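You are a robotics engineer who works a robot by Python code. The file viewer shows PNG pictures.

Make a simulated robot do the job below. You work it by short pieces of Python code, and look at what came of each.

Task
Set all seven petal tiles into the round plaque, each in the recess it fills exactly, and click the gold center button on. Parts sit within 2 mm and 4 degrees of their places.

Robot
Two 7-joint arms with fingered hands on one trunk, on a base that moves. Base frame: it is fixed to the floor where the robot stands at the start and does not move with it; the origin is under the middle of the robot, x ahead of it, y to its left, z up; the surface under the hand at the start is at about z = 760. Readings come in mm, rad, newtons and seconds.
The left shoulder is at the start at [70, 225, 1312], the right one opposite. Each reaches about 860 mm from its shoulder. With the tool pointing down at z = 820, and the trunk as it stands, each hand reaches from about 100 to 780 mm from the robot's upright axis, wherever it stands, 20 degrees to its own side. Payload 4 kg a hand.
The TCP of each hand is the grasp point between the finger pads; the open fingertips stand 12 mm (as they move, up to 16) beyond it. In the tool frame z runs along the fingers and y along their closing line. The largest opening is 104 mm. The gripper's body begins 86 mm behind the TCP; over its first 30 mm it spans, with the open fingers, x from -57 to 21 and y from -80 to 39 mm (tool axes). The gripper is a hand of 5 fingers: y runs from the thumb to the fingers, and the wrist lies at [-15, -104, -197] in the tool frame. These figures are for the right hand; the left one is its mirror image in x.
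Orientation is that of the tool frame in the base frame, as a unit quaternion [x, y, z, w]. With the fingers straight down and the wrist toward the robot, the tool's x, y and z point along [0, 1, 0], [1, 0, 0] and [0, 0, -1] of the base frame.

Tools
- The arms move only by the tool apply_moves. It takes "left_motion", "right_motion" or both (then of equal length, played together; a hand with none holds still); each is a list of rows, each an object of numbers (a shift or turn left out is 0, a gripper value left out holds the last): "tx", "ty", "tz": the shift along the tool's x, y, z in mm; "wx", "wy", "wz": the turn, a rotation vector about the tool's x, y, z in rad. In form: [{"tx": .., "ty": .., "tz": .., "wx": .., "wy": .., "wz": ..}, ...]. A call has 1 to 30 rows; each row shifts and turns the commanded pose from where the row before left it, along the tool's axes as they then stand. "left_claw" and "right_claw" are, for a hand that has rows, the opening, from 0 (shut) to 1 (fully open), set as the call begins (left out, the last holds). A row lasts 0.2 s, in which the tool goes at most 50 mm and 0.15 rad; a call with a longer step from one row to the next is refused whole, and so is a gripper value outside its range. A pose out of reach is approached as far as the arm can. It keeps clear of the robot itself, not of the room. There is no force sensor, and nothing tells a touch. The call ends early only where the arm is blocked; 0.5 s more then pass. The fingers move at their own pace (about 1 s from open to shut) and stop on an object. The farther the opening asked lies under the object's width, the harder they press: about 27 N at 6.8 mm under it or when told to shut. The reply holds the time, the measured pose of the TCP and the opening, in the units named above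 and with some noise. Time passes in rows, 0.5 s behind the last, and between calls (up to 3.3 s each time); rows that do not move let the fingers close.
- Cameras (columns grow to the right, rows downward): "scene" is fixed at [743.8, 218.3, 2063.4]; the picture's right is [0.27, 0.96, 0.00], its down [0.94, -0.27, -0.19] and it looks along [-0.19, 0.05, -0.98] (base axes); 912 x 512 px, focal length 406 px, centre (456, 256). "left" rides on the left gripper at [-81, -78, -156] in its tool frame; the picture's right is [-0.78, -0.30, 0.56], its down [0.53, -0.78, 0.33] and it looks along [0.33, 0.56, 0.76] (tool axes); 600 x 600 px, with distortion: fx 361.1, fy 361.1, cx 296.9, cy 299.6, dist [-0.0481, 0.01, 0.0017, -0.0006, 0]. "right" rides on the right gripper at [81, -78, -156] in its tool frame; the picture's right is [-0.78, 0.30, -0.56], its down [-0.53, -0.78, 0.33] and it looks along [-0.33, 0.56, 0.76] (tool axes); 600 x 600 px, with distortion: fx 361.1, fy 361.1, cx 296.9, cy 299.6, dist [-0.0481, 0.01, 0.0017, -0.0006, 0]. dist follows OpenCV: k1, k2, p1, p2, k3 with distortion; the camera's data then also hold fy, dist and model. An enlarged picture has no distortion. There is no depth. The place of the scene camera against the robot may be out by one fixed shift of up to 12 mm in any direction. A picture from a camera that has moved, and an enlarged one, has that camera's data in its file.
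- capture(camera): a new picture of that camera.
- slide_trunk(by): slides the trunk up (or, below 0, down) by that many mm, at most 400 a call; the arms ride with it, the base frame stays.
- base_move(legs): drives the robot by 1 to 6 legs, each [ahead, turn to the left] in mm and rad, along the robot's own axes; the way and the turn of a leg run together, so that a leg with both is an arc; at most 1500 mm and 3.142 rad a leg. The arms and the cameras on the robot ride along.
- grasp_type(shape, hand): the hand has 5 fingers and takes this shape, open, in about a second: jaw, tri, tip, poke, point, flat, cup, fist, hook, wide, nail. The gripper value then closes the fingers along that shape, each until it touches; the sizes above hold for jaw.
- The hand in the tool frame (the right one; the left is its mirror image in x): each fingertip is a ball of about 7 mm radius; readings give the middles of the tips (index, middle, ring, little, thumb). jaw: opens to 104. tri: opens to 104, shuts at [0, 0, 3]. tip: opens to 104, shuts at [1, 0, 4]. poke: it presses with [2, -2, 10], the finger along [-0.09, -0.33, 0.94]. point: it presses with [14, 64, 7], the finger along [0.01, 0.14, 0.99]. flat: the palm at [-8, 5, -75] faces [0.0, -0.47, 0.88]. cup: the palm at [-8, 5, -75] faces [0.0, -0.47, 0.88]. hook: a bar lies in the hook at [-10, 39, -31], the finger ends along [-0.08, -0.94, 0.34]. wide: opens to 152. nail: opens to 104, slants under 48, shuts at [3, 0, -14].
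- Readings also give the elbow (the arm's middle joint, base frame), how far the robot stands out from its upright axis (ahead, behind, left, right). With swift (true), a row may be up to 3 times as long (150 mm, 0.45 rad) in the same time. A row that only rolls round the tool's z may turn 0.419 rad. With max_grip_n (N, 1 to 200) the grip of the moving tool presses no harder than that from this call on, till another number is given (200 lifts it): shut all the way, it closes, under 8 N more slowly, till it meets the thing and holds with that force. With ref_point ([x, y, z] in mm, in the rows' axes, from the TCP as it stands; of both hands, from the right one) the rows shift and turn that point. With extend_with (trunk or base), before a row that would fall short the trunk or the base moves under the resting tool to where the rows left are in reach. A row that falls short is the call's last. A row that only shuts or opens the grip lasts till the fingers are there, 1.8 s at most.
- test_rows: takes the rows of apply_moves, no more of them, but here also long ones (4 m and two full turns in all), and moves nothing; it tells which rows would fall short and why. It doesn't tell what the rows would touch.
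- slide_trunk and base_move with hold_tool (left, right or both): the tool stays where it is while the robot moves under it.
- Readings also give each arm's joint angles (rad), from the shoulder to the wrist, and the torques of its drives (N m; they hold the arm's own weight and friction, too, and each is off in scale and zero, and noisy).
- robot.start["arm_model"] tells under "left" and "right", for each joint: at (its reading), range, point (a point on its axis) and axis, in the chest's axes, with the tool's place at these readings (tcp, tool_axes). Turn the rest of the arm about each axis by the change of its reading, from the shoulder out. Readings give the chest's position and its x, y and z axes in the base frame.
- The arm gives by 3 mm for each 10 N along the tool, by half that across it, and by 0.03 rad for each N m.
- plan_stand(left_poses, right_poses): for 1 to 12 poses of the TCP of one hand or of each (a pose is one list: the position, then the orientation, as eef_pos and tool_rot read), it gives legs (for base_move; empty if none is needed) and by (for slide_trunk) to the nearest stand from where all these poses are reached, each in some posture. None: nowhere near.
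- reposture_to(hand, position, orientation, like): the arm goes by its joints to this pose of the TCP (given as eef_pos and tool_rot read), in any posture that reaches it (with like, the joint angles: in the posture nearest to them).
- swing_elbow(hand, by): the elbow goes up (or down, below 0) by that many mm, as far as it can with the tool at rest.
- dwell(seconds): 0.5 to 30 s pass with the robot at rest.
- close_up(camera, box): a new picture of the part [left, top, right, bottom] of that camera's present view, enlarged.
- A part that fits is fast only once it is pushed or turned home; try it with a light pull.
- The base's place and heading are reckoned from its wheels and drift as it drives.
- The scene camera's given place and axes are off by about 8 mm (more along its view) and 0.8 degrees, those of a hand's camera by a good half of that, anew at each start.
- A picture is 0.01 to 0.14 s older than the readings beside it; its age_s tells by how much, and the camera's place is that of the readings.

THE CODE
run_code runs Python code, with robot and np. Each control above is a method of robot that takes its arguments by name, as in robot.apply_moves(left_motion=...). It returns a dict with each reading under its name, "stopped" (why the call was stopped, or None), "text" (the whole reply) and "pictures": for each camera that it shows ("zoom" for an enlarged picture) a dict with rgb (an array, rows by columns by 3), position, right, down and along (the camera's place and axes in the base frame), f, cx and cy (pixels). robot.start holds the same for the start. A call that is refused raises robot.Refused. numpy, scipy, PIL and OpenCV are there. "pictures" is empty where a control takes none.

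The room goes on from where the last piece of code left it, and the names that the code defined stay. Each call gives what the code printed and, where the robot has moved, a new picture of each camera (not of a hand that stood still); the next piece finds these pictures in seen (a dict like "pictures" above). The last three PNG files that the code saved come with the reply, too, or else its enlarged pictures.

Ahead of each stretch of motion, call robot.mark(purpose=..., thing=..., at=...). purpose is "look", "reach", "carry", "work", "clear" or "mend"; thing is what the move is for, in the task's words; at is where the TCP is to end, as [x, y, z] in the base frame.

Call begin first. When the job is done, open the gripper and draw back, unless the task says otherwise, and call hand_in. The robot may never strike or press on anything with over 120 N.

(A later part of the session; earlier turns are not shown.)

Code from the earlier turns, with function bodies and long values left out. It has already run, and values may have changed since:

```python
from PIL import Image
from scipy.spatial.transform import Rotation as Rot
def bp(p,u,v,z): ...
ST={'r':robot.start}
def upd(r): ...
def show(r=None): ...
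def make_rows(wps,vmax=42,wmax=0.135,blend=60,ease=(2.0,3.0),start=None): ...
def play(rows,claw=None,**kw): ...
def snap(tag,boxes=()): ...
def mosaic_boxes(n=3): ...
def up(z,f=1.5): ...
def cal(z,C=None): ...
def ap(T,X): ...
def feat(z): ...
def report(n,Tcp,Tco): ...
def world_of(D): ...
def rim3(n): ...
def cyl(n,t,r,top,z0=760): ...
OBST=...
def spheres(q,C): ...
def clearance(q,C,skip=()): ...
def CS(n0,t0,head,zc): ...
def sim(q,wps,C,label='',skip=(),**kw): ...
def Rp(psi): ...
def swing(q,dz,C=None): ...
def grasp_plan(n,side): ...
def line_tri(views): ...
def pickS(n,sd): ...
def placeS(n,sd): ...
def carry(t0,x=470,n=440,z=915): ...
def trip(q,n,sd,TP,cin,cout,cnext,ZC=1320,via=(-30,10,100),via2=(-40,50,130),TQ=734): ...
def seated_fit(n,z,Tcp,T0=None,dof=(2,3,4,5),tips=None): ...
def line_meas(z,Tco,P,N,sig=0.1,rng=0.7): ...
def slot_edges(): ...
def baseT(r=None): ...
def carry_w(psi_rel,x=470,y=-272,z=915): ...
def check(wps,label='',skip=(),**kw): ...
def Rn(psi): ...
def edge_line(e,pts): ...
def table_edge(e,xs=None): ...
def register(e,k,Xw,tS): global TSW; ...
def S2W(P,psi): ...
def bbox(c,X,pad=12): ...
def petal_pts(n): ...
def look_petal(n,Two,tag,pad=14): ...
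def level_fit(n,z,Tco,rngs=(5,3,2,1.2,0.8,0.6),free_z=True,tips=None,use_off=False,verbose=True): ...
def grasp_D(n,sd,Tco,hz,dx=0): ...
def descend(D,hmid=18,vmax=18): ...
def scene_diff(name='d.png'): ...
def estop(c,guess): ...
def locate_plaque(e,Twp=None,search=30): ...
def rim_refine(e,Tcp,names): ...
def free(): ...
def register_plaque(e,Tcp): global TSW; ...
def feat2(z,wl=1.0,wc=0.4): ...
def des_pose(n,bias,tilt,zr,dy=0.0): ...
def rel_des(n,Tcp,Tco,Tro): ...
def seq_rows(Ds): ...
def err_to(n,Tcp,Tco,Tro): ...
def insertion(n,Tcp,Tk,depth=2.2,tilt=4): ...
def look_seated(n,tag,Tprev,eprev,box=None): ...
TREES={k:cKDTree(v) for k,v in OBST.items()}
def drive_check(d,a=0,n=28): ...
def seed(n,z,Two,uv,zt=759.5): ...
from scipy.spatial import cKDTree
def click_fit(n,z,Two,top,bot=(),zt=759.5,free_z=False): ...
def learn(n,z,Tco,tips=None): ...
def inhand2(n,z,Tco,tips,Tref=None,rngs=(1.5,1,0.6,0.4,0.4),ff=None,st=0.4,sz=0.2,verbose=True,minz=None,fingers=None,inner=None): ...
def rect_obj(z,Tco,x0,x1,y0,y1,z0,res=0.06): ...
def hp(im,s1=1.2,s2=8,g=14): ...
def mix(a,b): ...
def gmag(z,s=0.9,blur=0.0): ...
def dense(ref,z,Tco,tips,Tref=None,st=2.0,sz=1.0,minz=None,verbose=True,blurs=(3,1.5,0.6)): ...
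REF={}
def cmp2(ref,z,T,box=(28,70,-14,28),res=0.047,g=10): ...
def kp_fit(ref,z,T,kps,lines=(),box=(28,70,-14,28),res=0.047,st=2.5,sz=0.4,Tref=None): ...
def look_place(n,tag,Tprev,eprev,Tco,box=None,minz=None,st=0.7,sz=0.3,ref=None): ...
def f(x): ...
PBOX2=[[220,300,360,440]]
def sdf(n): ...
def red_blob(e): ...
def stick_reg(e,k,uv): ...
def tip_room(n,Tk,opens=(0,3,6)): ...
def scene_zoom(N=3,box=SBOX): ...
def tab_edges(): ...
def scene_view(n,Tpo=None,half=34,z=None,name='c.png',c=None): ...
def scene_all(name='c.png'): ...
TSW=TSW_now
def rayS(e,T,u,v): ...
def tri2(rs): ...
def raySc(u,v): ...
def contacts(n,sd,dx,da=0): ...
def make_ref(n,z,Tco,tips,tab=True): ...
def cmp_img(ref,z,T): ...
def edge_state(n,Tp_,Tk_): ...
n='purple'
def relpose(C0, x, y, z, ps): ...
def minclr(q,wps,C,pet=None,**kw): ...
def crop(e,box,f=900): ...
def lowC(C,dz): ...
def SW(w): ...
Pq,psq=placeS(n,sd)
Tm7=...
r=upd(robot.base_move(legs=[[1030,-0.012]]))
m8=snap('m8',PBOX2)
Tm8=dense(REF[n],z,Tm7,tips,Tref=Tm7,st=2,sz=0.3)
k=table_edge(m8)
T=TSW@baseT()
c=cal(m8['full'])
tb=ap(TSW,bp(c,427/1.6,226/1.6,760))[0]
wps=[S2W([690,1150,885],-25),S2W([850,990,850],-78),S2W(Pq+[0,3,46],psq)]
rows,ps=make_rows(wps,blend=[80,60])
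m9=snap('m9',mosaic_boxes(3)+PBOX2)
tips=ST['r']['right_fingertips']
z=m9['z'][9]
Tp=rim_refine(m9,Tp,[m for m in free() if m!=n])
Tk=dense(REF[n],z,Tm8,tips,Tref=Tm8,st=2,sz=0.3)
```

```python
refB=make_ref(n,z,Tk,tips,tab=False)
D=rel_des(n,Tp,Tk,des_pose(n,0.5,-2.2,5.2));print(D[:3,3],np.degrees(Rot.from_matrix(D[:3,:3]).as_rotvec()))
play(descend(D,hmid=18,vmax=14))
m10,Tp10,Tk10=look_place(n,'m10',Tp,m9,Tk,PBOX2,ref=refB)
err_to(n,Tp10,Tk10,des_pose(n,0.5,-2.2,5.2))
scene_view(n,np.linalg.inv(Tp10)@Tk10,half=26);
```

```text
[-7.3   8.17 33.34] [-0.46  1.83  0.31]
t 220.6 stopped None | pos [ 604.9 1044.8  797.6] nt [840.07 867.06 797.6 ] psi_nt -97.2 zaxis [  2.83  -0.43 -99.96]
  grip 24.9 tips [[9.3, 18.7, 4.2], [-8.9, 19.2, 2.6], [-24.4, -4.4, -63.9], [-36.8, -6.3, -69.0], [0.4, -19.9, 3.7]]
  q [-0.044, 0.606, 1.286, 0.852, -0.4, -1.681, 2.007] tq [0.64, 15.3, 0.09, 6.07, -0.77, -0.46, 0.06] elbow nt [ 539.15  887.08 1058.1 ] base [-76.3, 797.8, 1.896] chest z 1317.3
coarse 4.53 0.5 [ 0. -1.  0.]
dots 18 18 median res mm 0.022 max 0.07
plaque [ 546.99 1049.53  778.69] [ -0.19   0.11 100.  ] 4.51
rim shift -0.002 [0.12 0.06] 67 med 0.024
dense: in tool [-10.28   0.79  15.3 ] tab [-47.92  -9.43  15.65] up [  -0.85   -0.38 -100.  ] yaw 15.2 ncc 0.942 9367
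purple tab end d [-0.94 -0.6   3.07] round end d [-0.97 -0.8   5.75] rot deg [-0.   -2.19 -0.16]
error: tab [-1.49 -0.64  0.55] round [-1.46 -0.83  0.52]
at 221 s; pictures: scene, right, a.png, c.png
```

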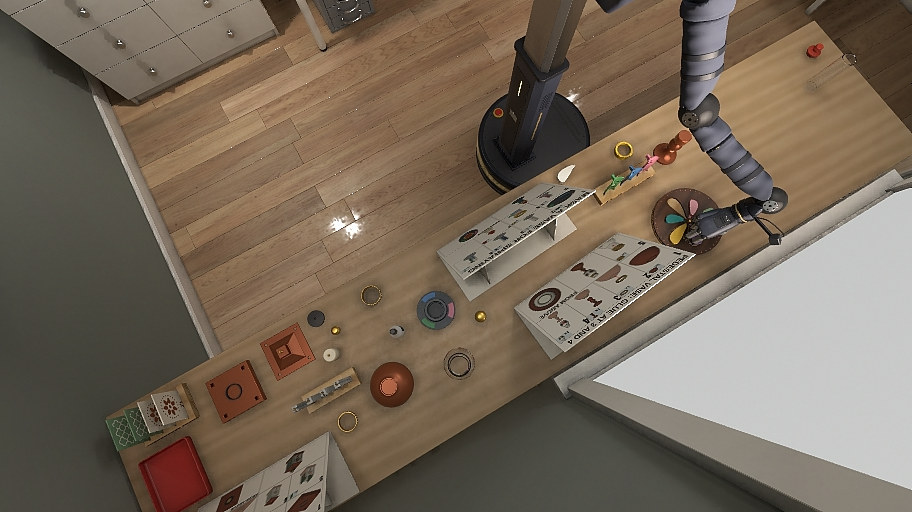

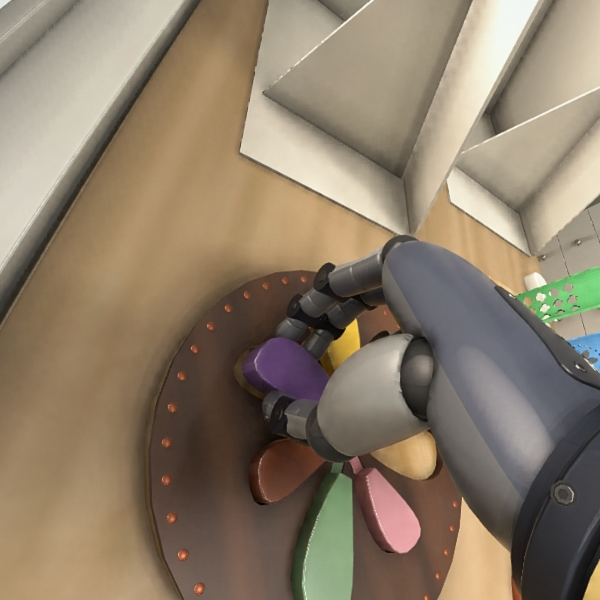

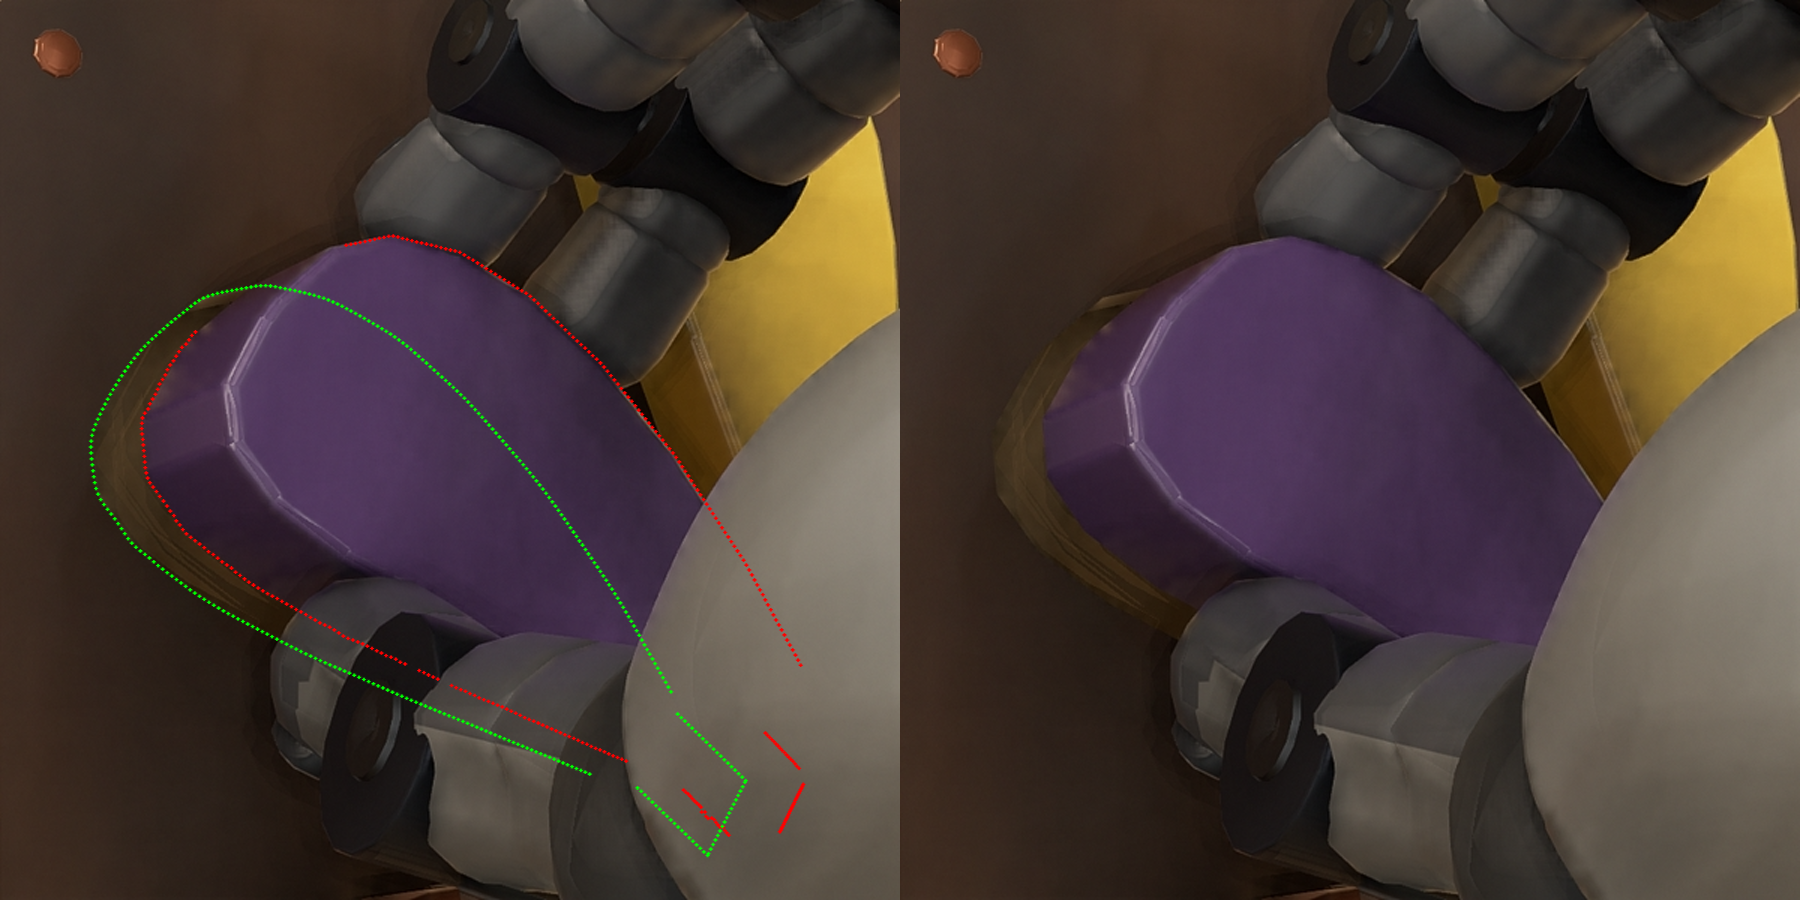

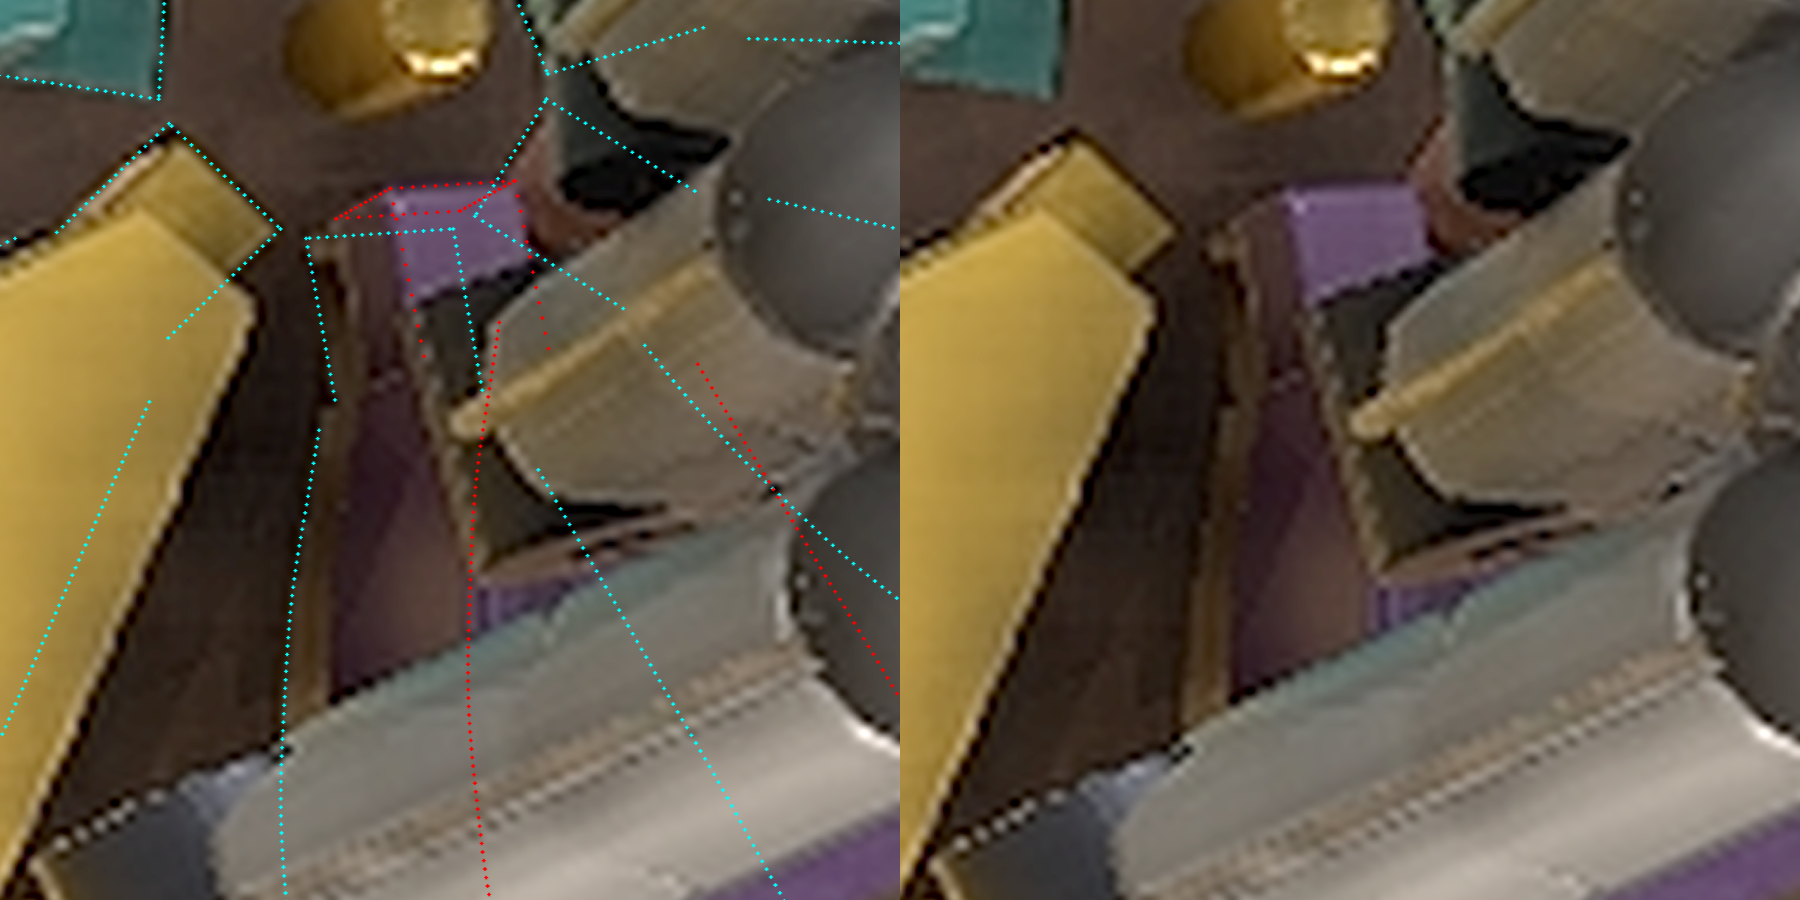

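```python
Tk=Tk10
play(seq_rows([rel_des(n,Tp10,Tk,des_pose(n,0.5,-2.2,3.9))]))
m11,Tp11,Tk11=look_place(n,'m11',Tp10,m10,Tk,PBOX2,ref=refB)
scene_view(n,np.linalg.inv(Tp11)@Tk11,half=26);
```

```text
t 221.3 stopped None | pos [ 606.7 1046.5  795.6] nt [842.23 868.27 795.6 ] psi_nt -97.2 zaxis [  2.83  -0.43 -99.96]
  grip 24.9 tips [[9.3, 18.7, 4.2], [-8.9, 19.2, 2.6], [-24.4, -4.4, -63.9], [-36.8, -6.3, -69.0], [0.4, -19.9, 3.7]]
  q [-0.037, 0.62, 1.283, 0.822, -0.401, -1.669, 2.012] tq [0.67, 15.64, -0.28, 5.48, -0.77, -0.29, 0.09] elbow nt [ 541.58  896.37 1061.9 ] base [-76.3, 797.8, 1.896] chest z 1317.3
coarse 3.88 0.0 [1. 1. 0.]
dots 19 19 median res mm 0.02 max 0.07
plaque [ 547.31 1049.62  778.79] [ -0.04   0.09 100.  ] 4.43
rim shift -0.0 [0.1  0.06] 35 med 0.02
dense: in tool [-10.27   0.79  15.32] tab [-47.9   -9.44  15.71] up [ -0.93  -0.37 -99.99] yaw 15.21 ncc 0.952 9368
purple tab end d [1.35 1.65 1.78] round end d [1.32 1.43 4.5 ] rot deg [ 0.03 -2.21 -0.17]
at 221 s; pictures: scene, a.png, c.png
```

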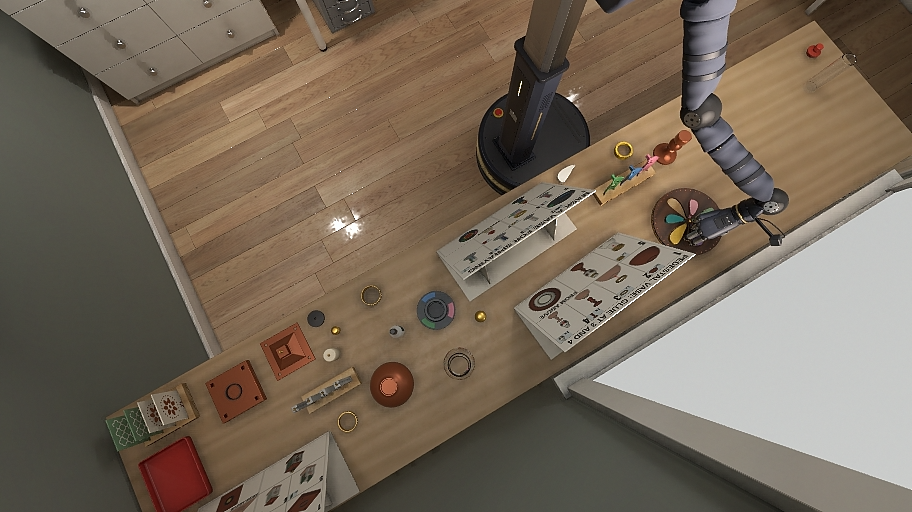

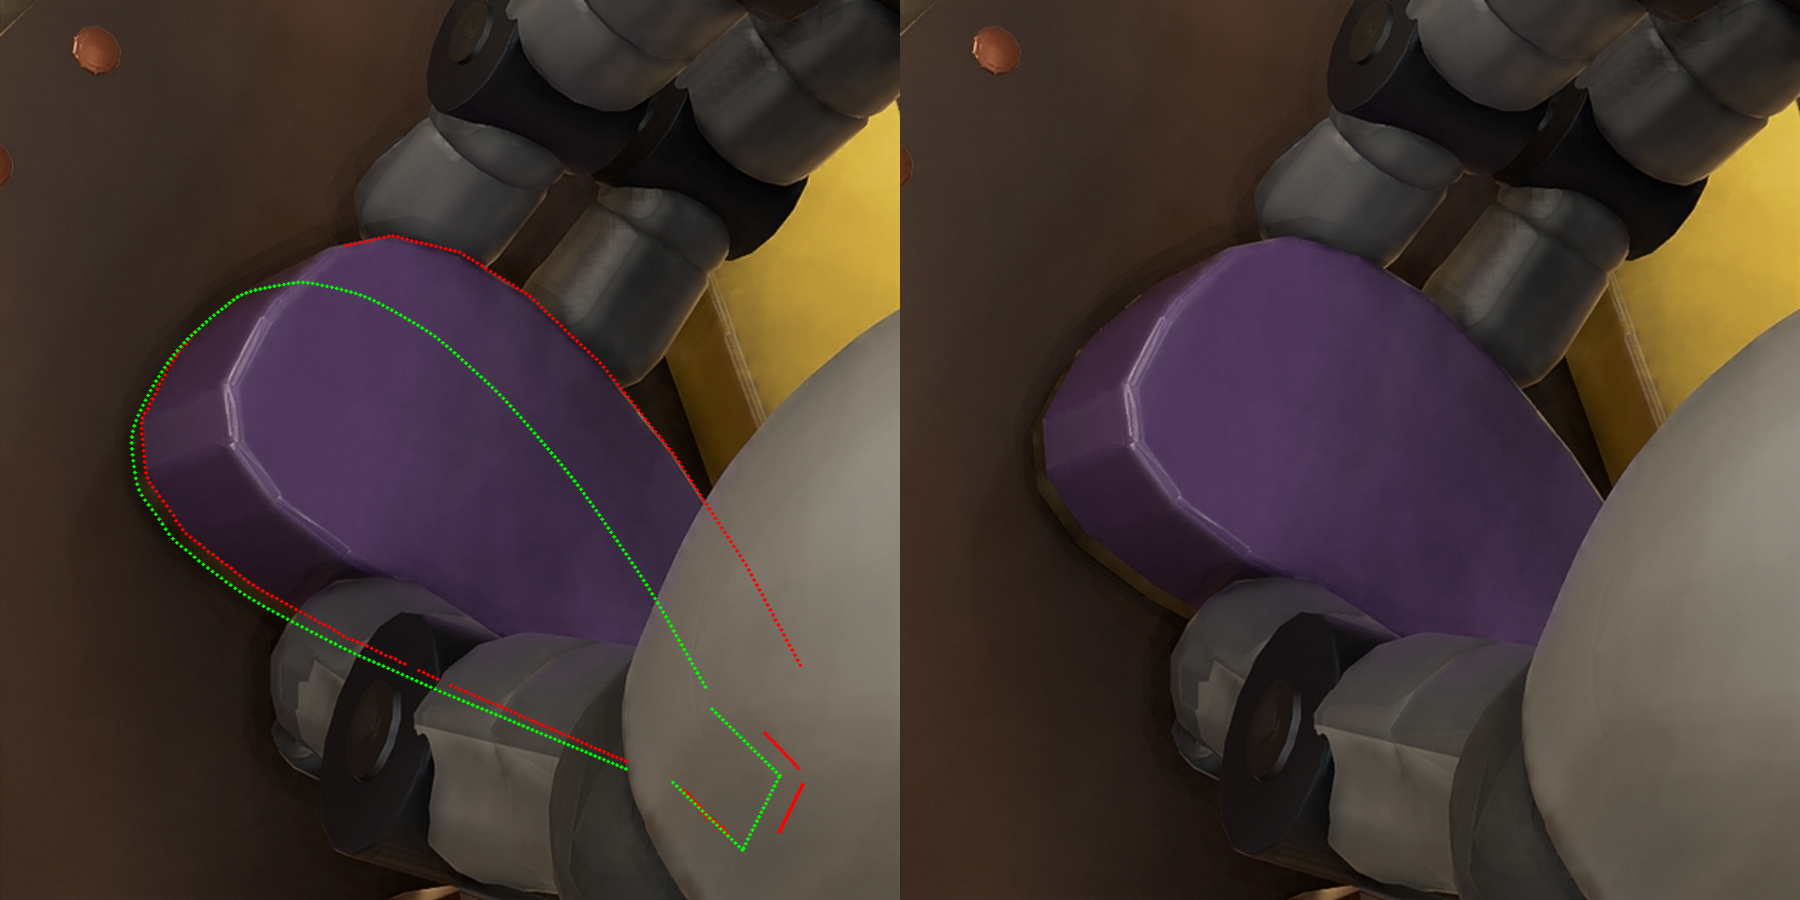

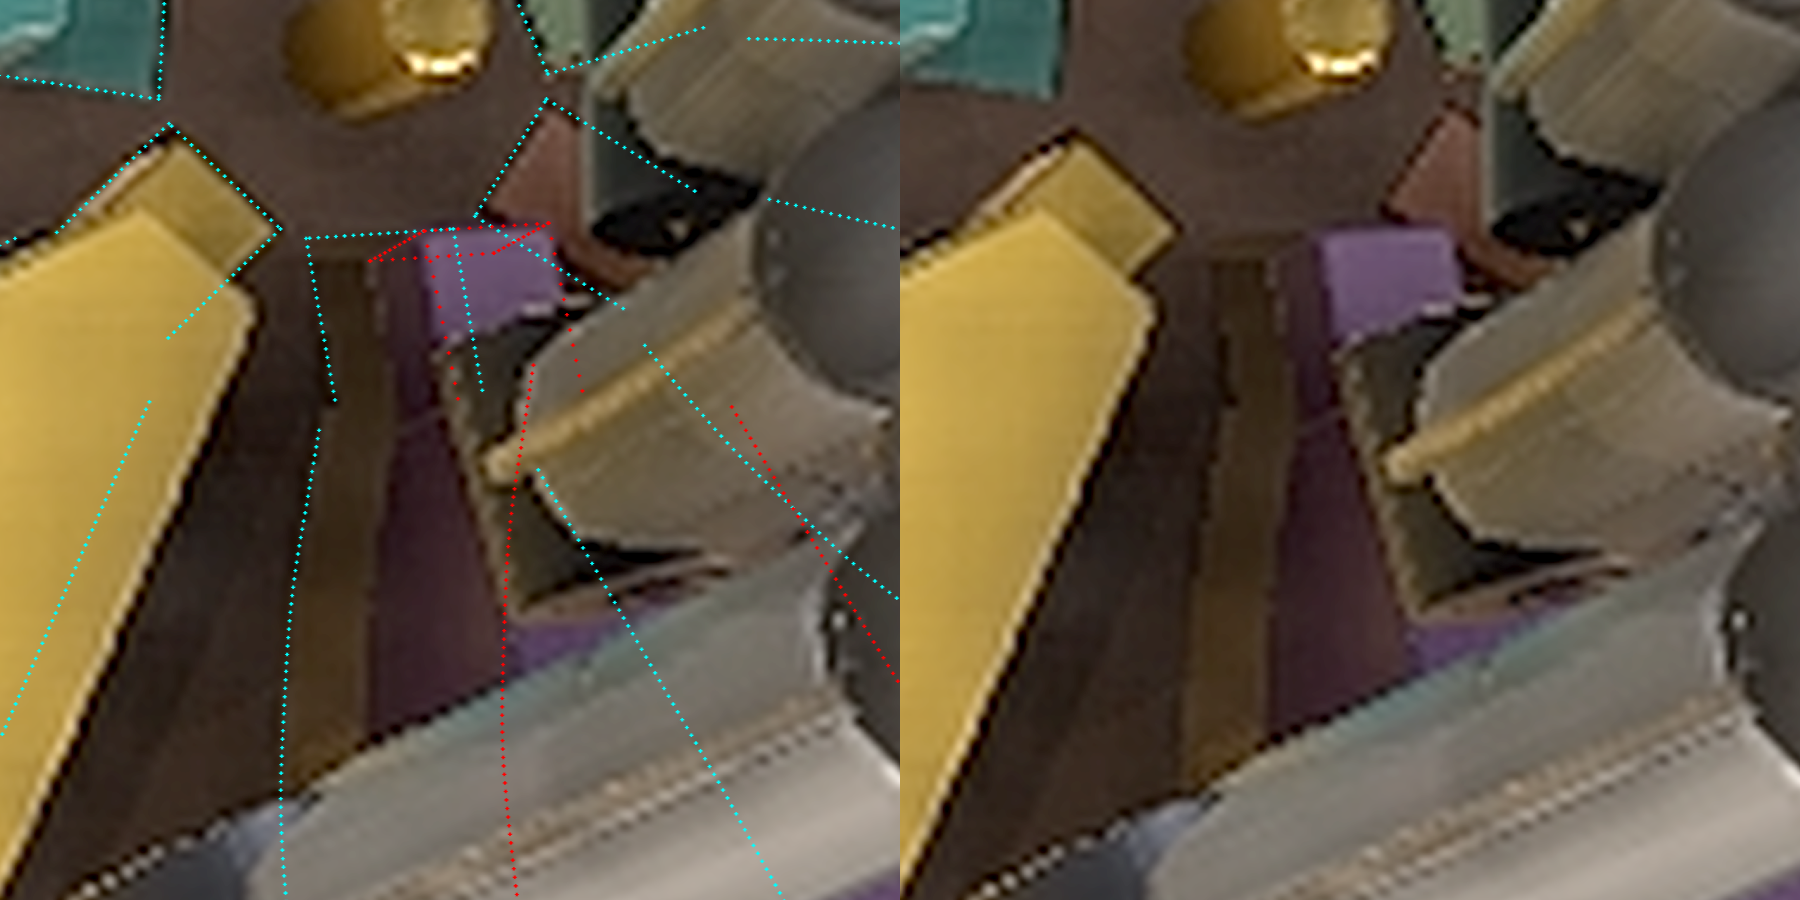

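```python
import inspect
Tk=Tk11
D=rel_des(n,Tp11,Tk,des_pose(n,0.5,-2.2,3.6))
pg,_=world_of(D)
robot.mark(purpose='carry',thing='purple petal tile',at=[float(v) for v in pg])
play(seq_rows([D]))
m12,Tp12,Tk12=look_place(n,'m12',Tp11,m11,Tk,PBOX2,ref=refB)
z=scene_view(n,np.linalg.inv(Tp12)@Tk12,half=26)
```

```text
t 221.8 stopped None | pos [ 605.5 1044.5  794.8] nt [840.58 866.62 794.8 ] psi_nt -96.7 zaxis [  3.02  -0.21 -99.95]
  grip 24.6 tips [[9.3, 18.7, 4.2], [-9.4, 19.6, 3.5], [-24.4, -4.4, -63.9], [-36.8, -6.3, -69.0], [0.4, -19.9, 3.7]]
  q [-0.044, 0.607, 1.283, 0.838, -0.4, -1.665, 2.005] tq [0.05, 15.74, -0.06, 5.85, -0.74, -0.36, 0.02] elbow nt [ 539.28  888.8  1059.2 ] base [-76.3, 797.8, 1.896] chest z 1317.3
coarse 3.73 0.0 [0. 1. 0.]
dots 17 17 median res mm 0.017 max 0.06
plaque [ 546.9 1049.9  778.4] [ -0.06  -0.05 100.  ] 4.42
rim shift 0.0 [0.08 0.06] 85 med 0.021
dense: in tool [-10.19   0.62  15.53] tab [-47.67 -10.12  16.46] up [ -2.73   0.83 -99.96] yaw 16.0 ncc 0.95 9365
purple tab end d [ 0.13 -0.12 -0.85] round end d [ 0.08 -0.67  2.92] rot deg [ 1.01 -2.97 -0.43]
at 222 s; pictures: scene, a.png, c.png
```

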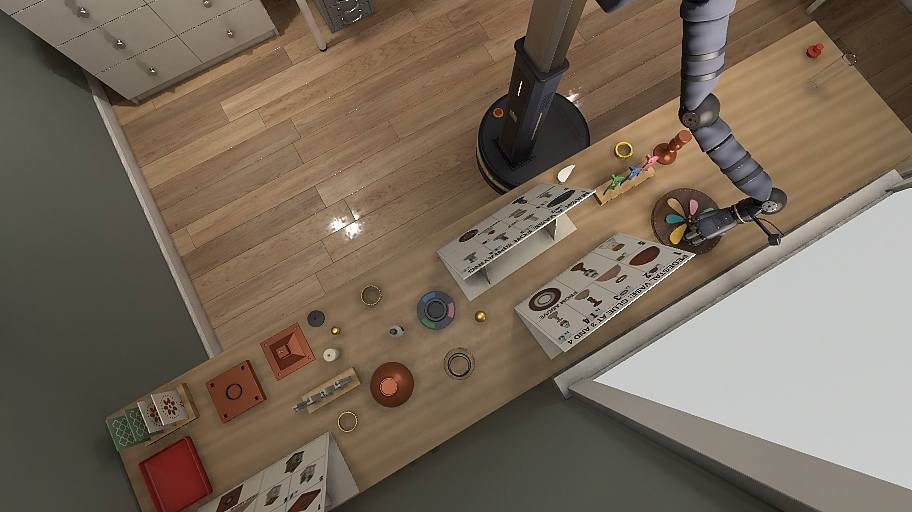

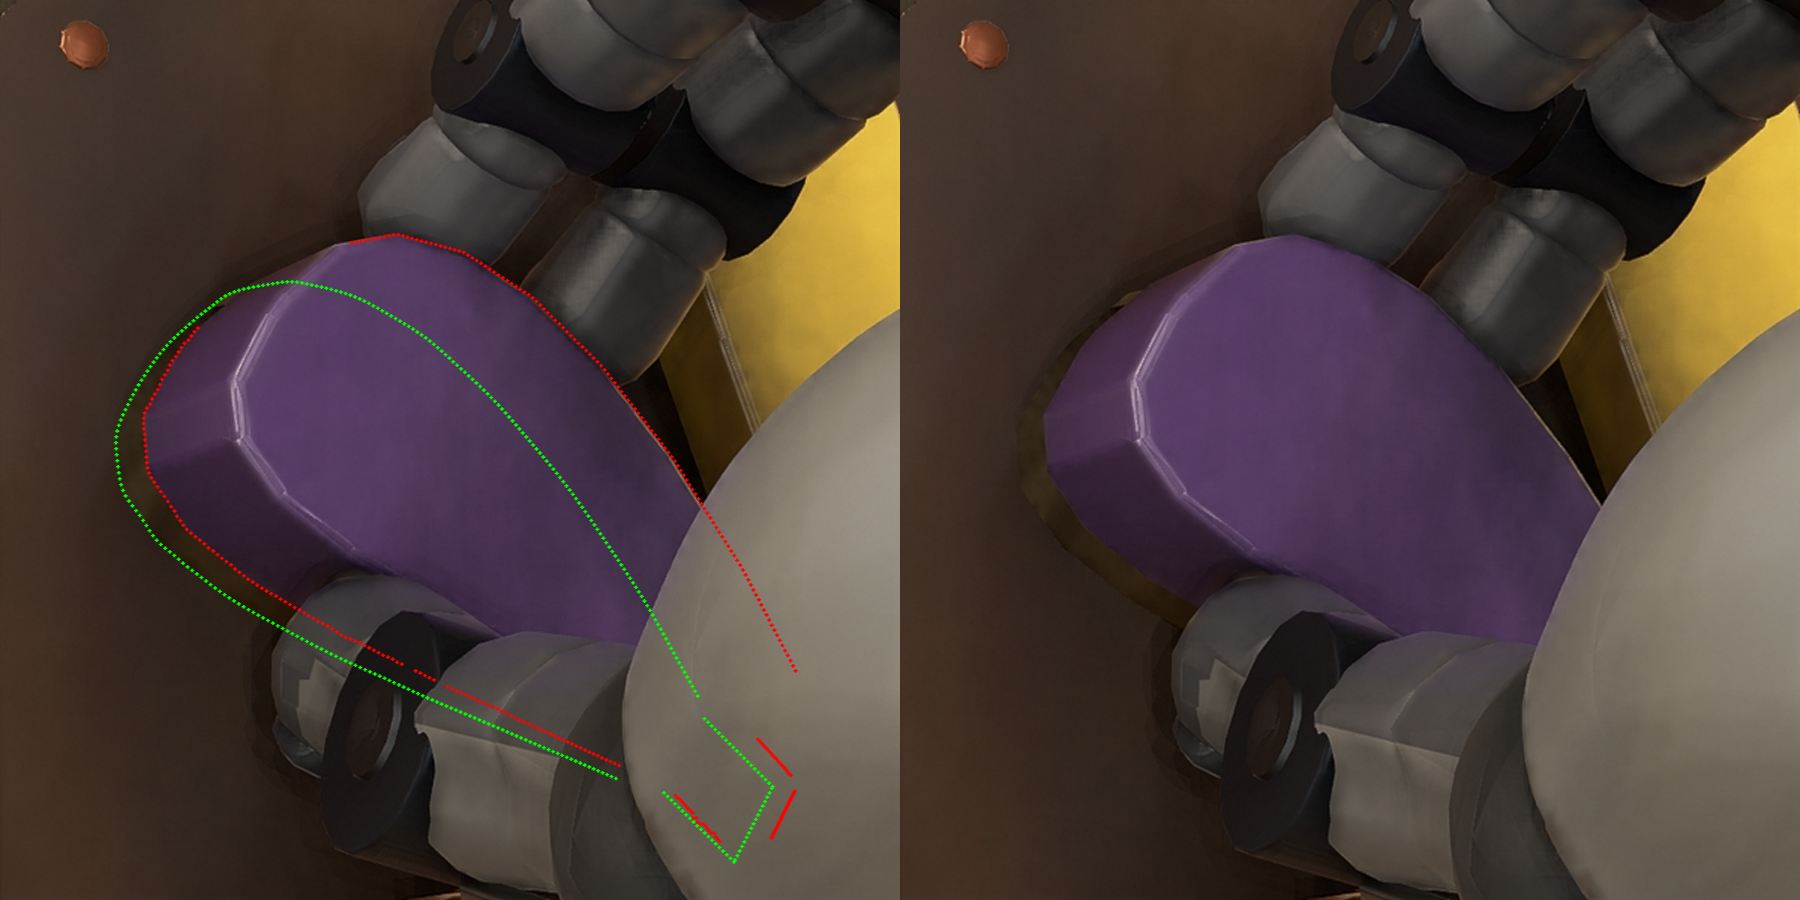

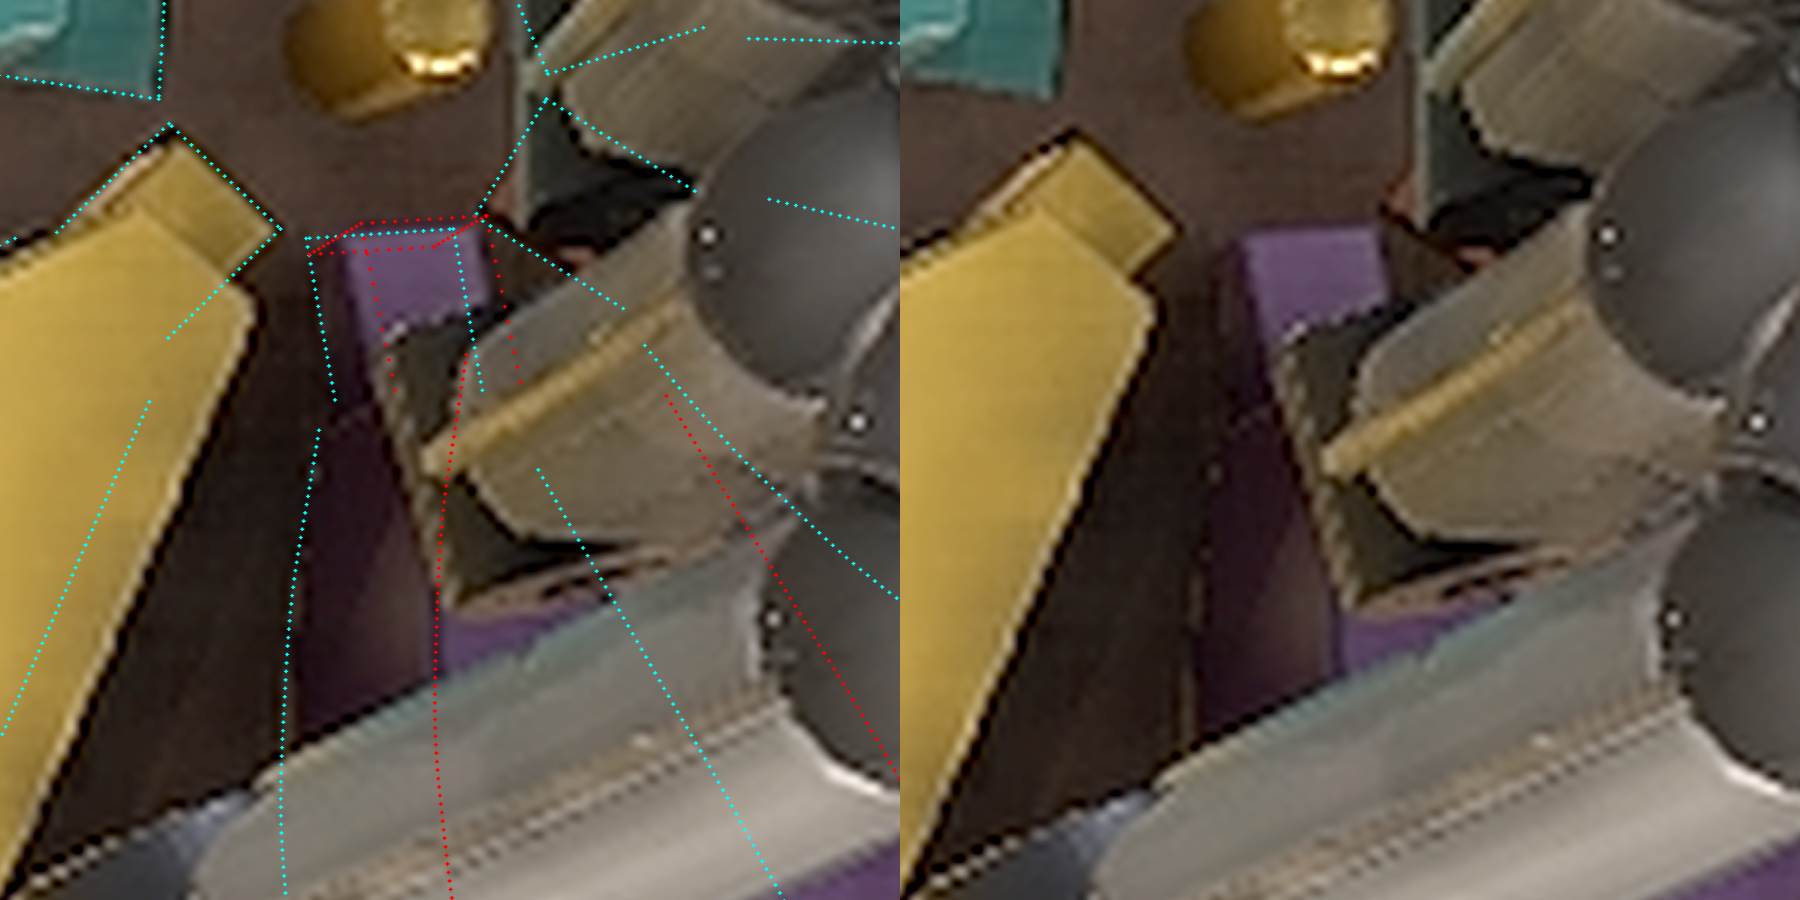

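```python
Tk=Tk12
play(seq_rows([rel_des(n,Tp12,Tk,des_pose(n,0.3,-2.4,1.6)),rel_des(n,Tp12,Tk,des_pose(n,0.2,-2.2,0.6))]))
m13,Tp13,Tk13=look_place(n,'m13',Tp12,m12,Tk,PBOX2,ref=refB,minz=4,st=1.5,sz=0.4)
z=scene_view(n,np.linalg.inv(Tp13)@Tk13,half=26)
```

```text
t 222.5 stopped None | pos [ 607.7 1045.4  792.4] nt [842.93 866.96 792.4 ] psi_nt -96.7 zaxis [  2.06  -0.87 -99.98]
  grip 24.6 tips [[9.3, 18.7, 4.2], [-9.4, 19.6, 3.5], [-24.4, -4.4, -63.9], [-36.8, -6.3, -69.0], [0.4, -19.9, 3.7]]
  q [-0.033, 0.628, 1.278, 0.792, -0.401, -1.655, 2.009] tq [0.74, 16.08, -0.06, 5.56, -0.78, -0.43, 0.09] elbow nt [ 544.54  894.6  1063.3 ] base [-76.3, 797.8, 1.896] chest z 1317.3
coarse 3.69 0.0 [-3.  1. -0.]
dots 18 18 median res mm 0.02 max 0.07
plaque [ 545.24 1050.86  779.63] [  0.07   0.08 100.  ] 4.43
rim shift 0.001 [0.07 0.06] 46 med 0.024
dense: in tool [-10.16   0.74  15.69] tab [-47.68  -9.85  16.85] up [ -3.38   0.97 -99.94] yaw 15.76 ncc 0.955 7598
purple tab end d [ 1.12  0.83 -3.23] round end d [1.06 0.63 0.29] rot deg [ 0.69 -2.81 -0.14]
at 223 s; pictures: scene, a.png, c.png
```

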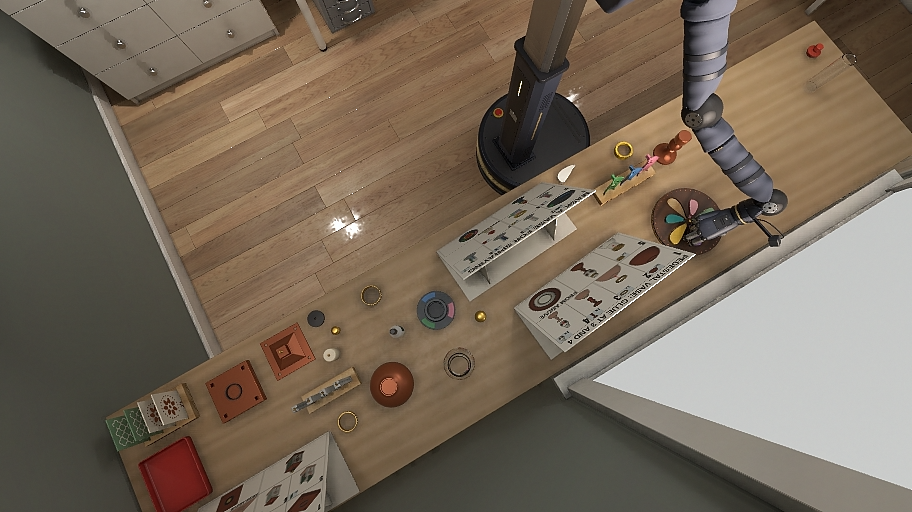

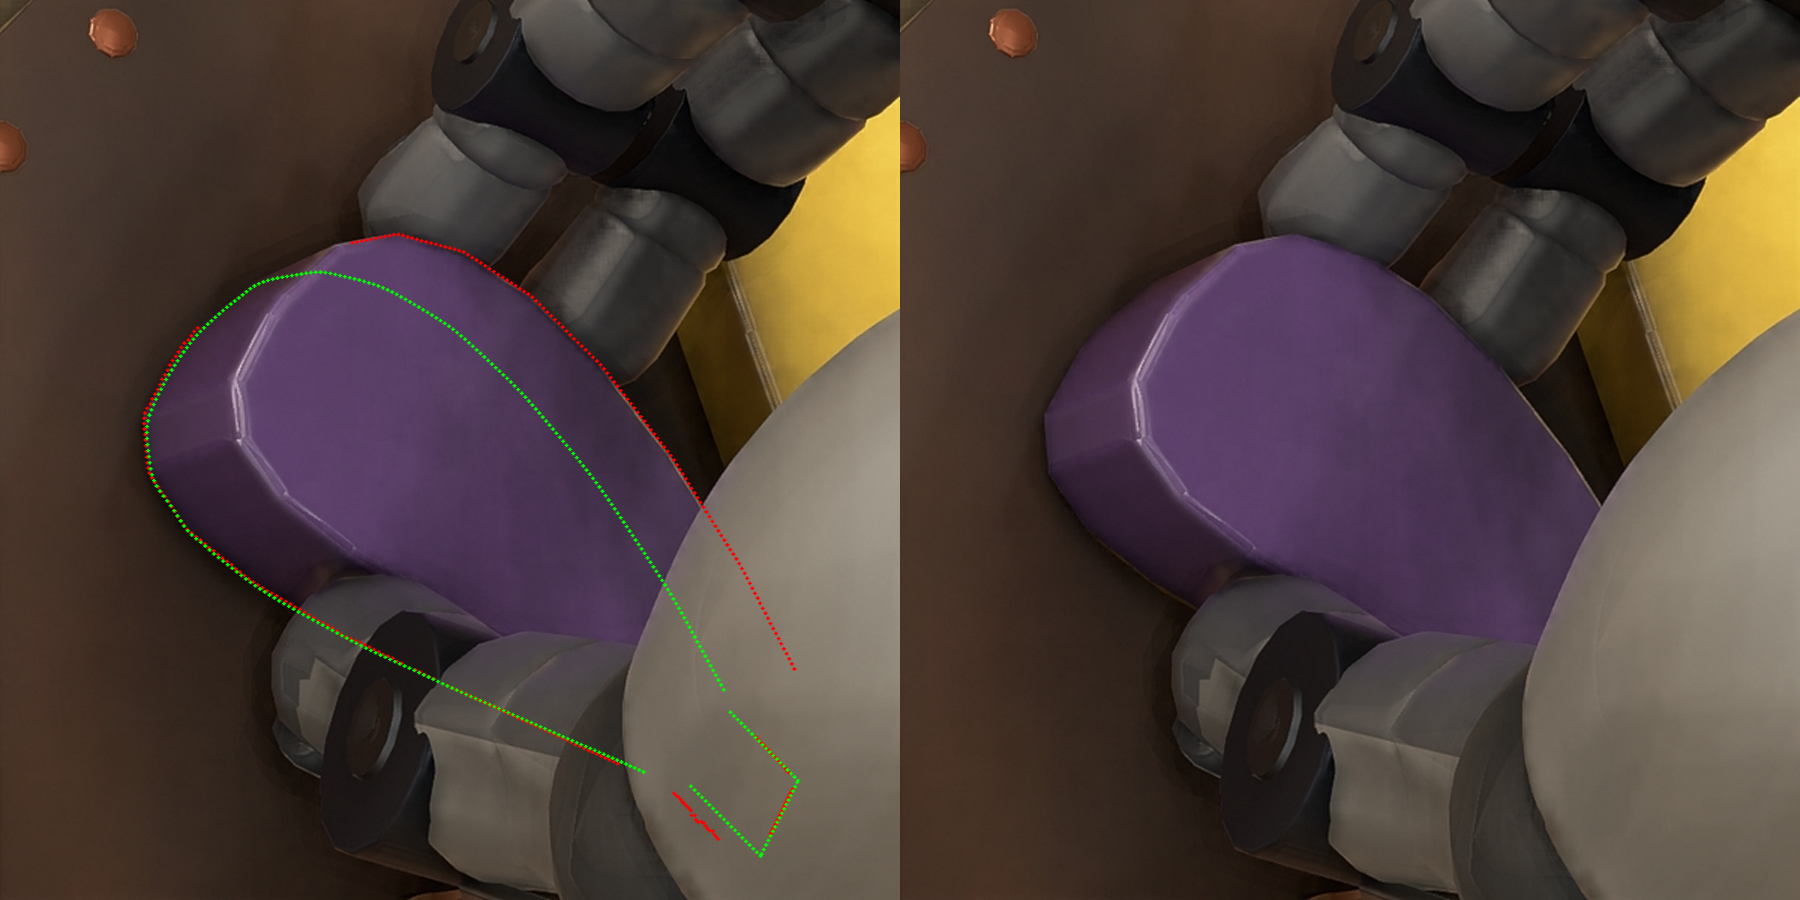

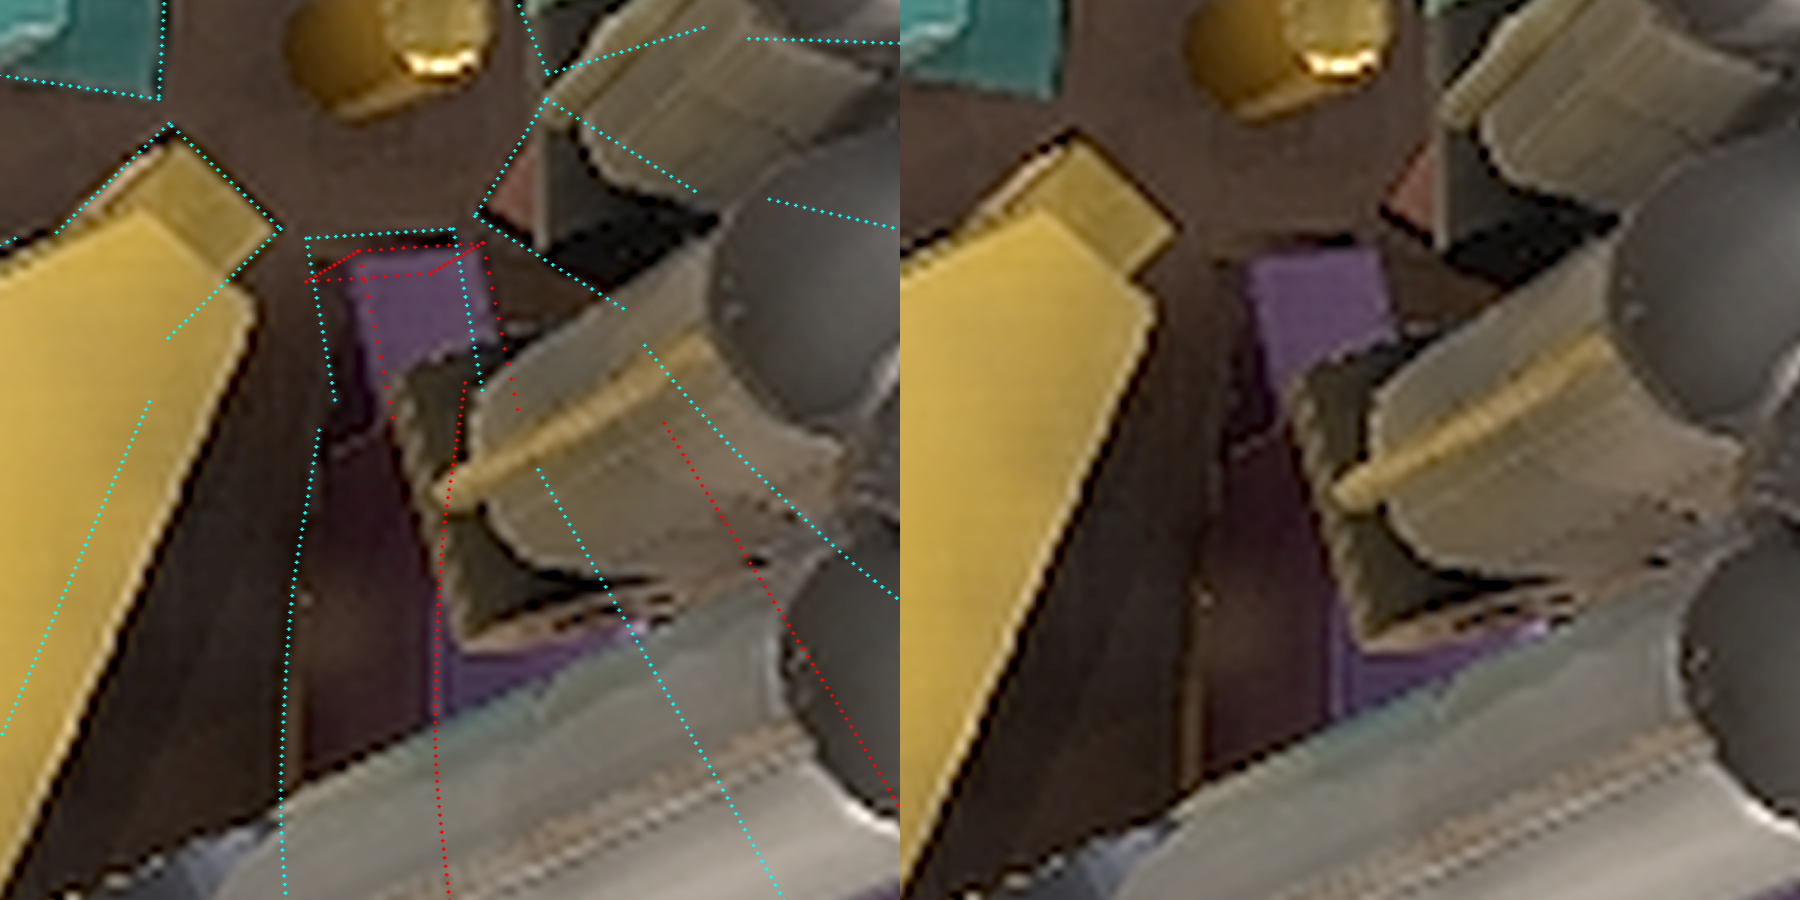

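```python
Tk=Tk13
play(seq_rows([rel_des(n,Tp13,Tk,des_pose(n,0.0,-2.5,0.3,dy=0.15)),rel_des(n,Tp13,Tk,des_pose(n,0.0,-2.0,-1.3,dy=0.15))]))
m14,Tp14,Tk14=look_place(n,'m14',Tp13,m13,Tk,PBOX2,ref=refB,minz=5,st=2,sz=0.4)
z=scene_view(n,np.linalg.inv(Tp14)@Tk14,half=26)
```

```text
t 223.1 stopped None | pos [ 606.8 1045.5  790.8] nt [842.09 867.28 790.8 ] psi_nt -96.3 zaxis [  0.15  -2.19 -99.98]
  grip 24.6 tips [[9.3, 18.7, 4.2], [-9.4, 19.6, 3.5], [-24.4, -4.4, -63.9], [-36.8, -6.3, -69.0], [0.4, -19.9, 3.7]]
  q [-0.03, 0.641, 1.271, 0.768, -0.401, -1.658, 1.998] tq [0.6, 15.27, -0.16, 5.63, -0.79, -0.43, 0.06] elbow nt [ 547.54  896.32 1060.  ] base [-76.3, 797.8, 1.896] chest z 1317.3
coarse 3.49 0.0 [4. 0. 0.]
dots 16 16 median res mm 0.017 max 0.07
plaque [ 547.21 1049.8   777.66] [  0.07  -0.07 100.  ] 4.49
rim shift -0.0 [0.06 0.06] 65 med 0.024
dense: in tool [-10.08   0.78  15.81] tab [-47.58  -9.86  17.16] up [ -3.83   0.8  -99.92] yaw 15.84 ncc 0.949 7259
purple tab end d [-0.05  0.16 -3.1 ] round end d [-0.13  0.41 -0.39] rot deg [-0.07 -2.22  0.2 ]
at 223 s; pictures: scene, a.png, c.png
```

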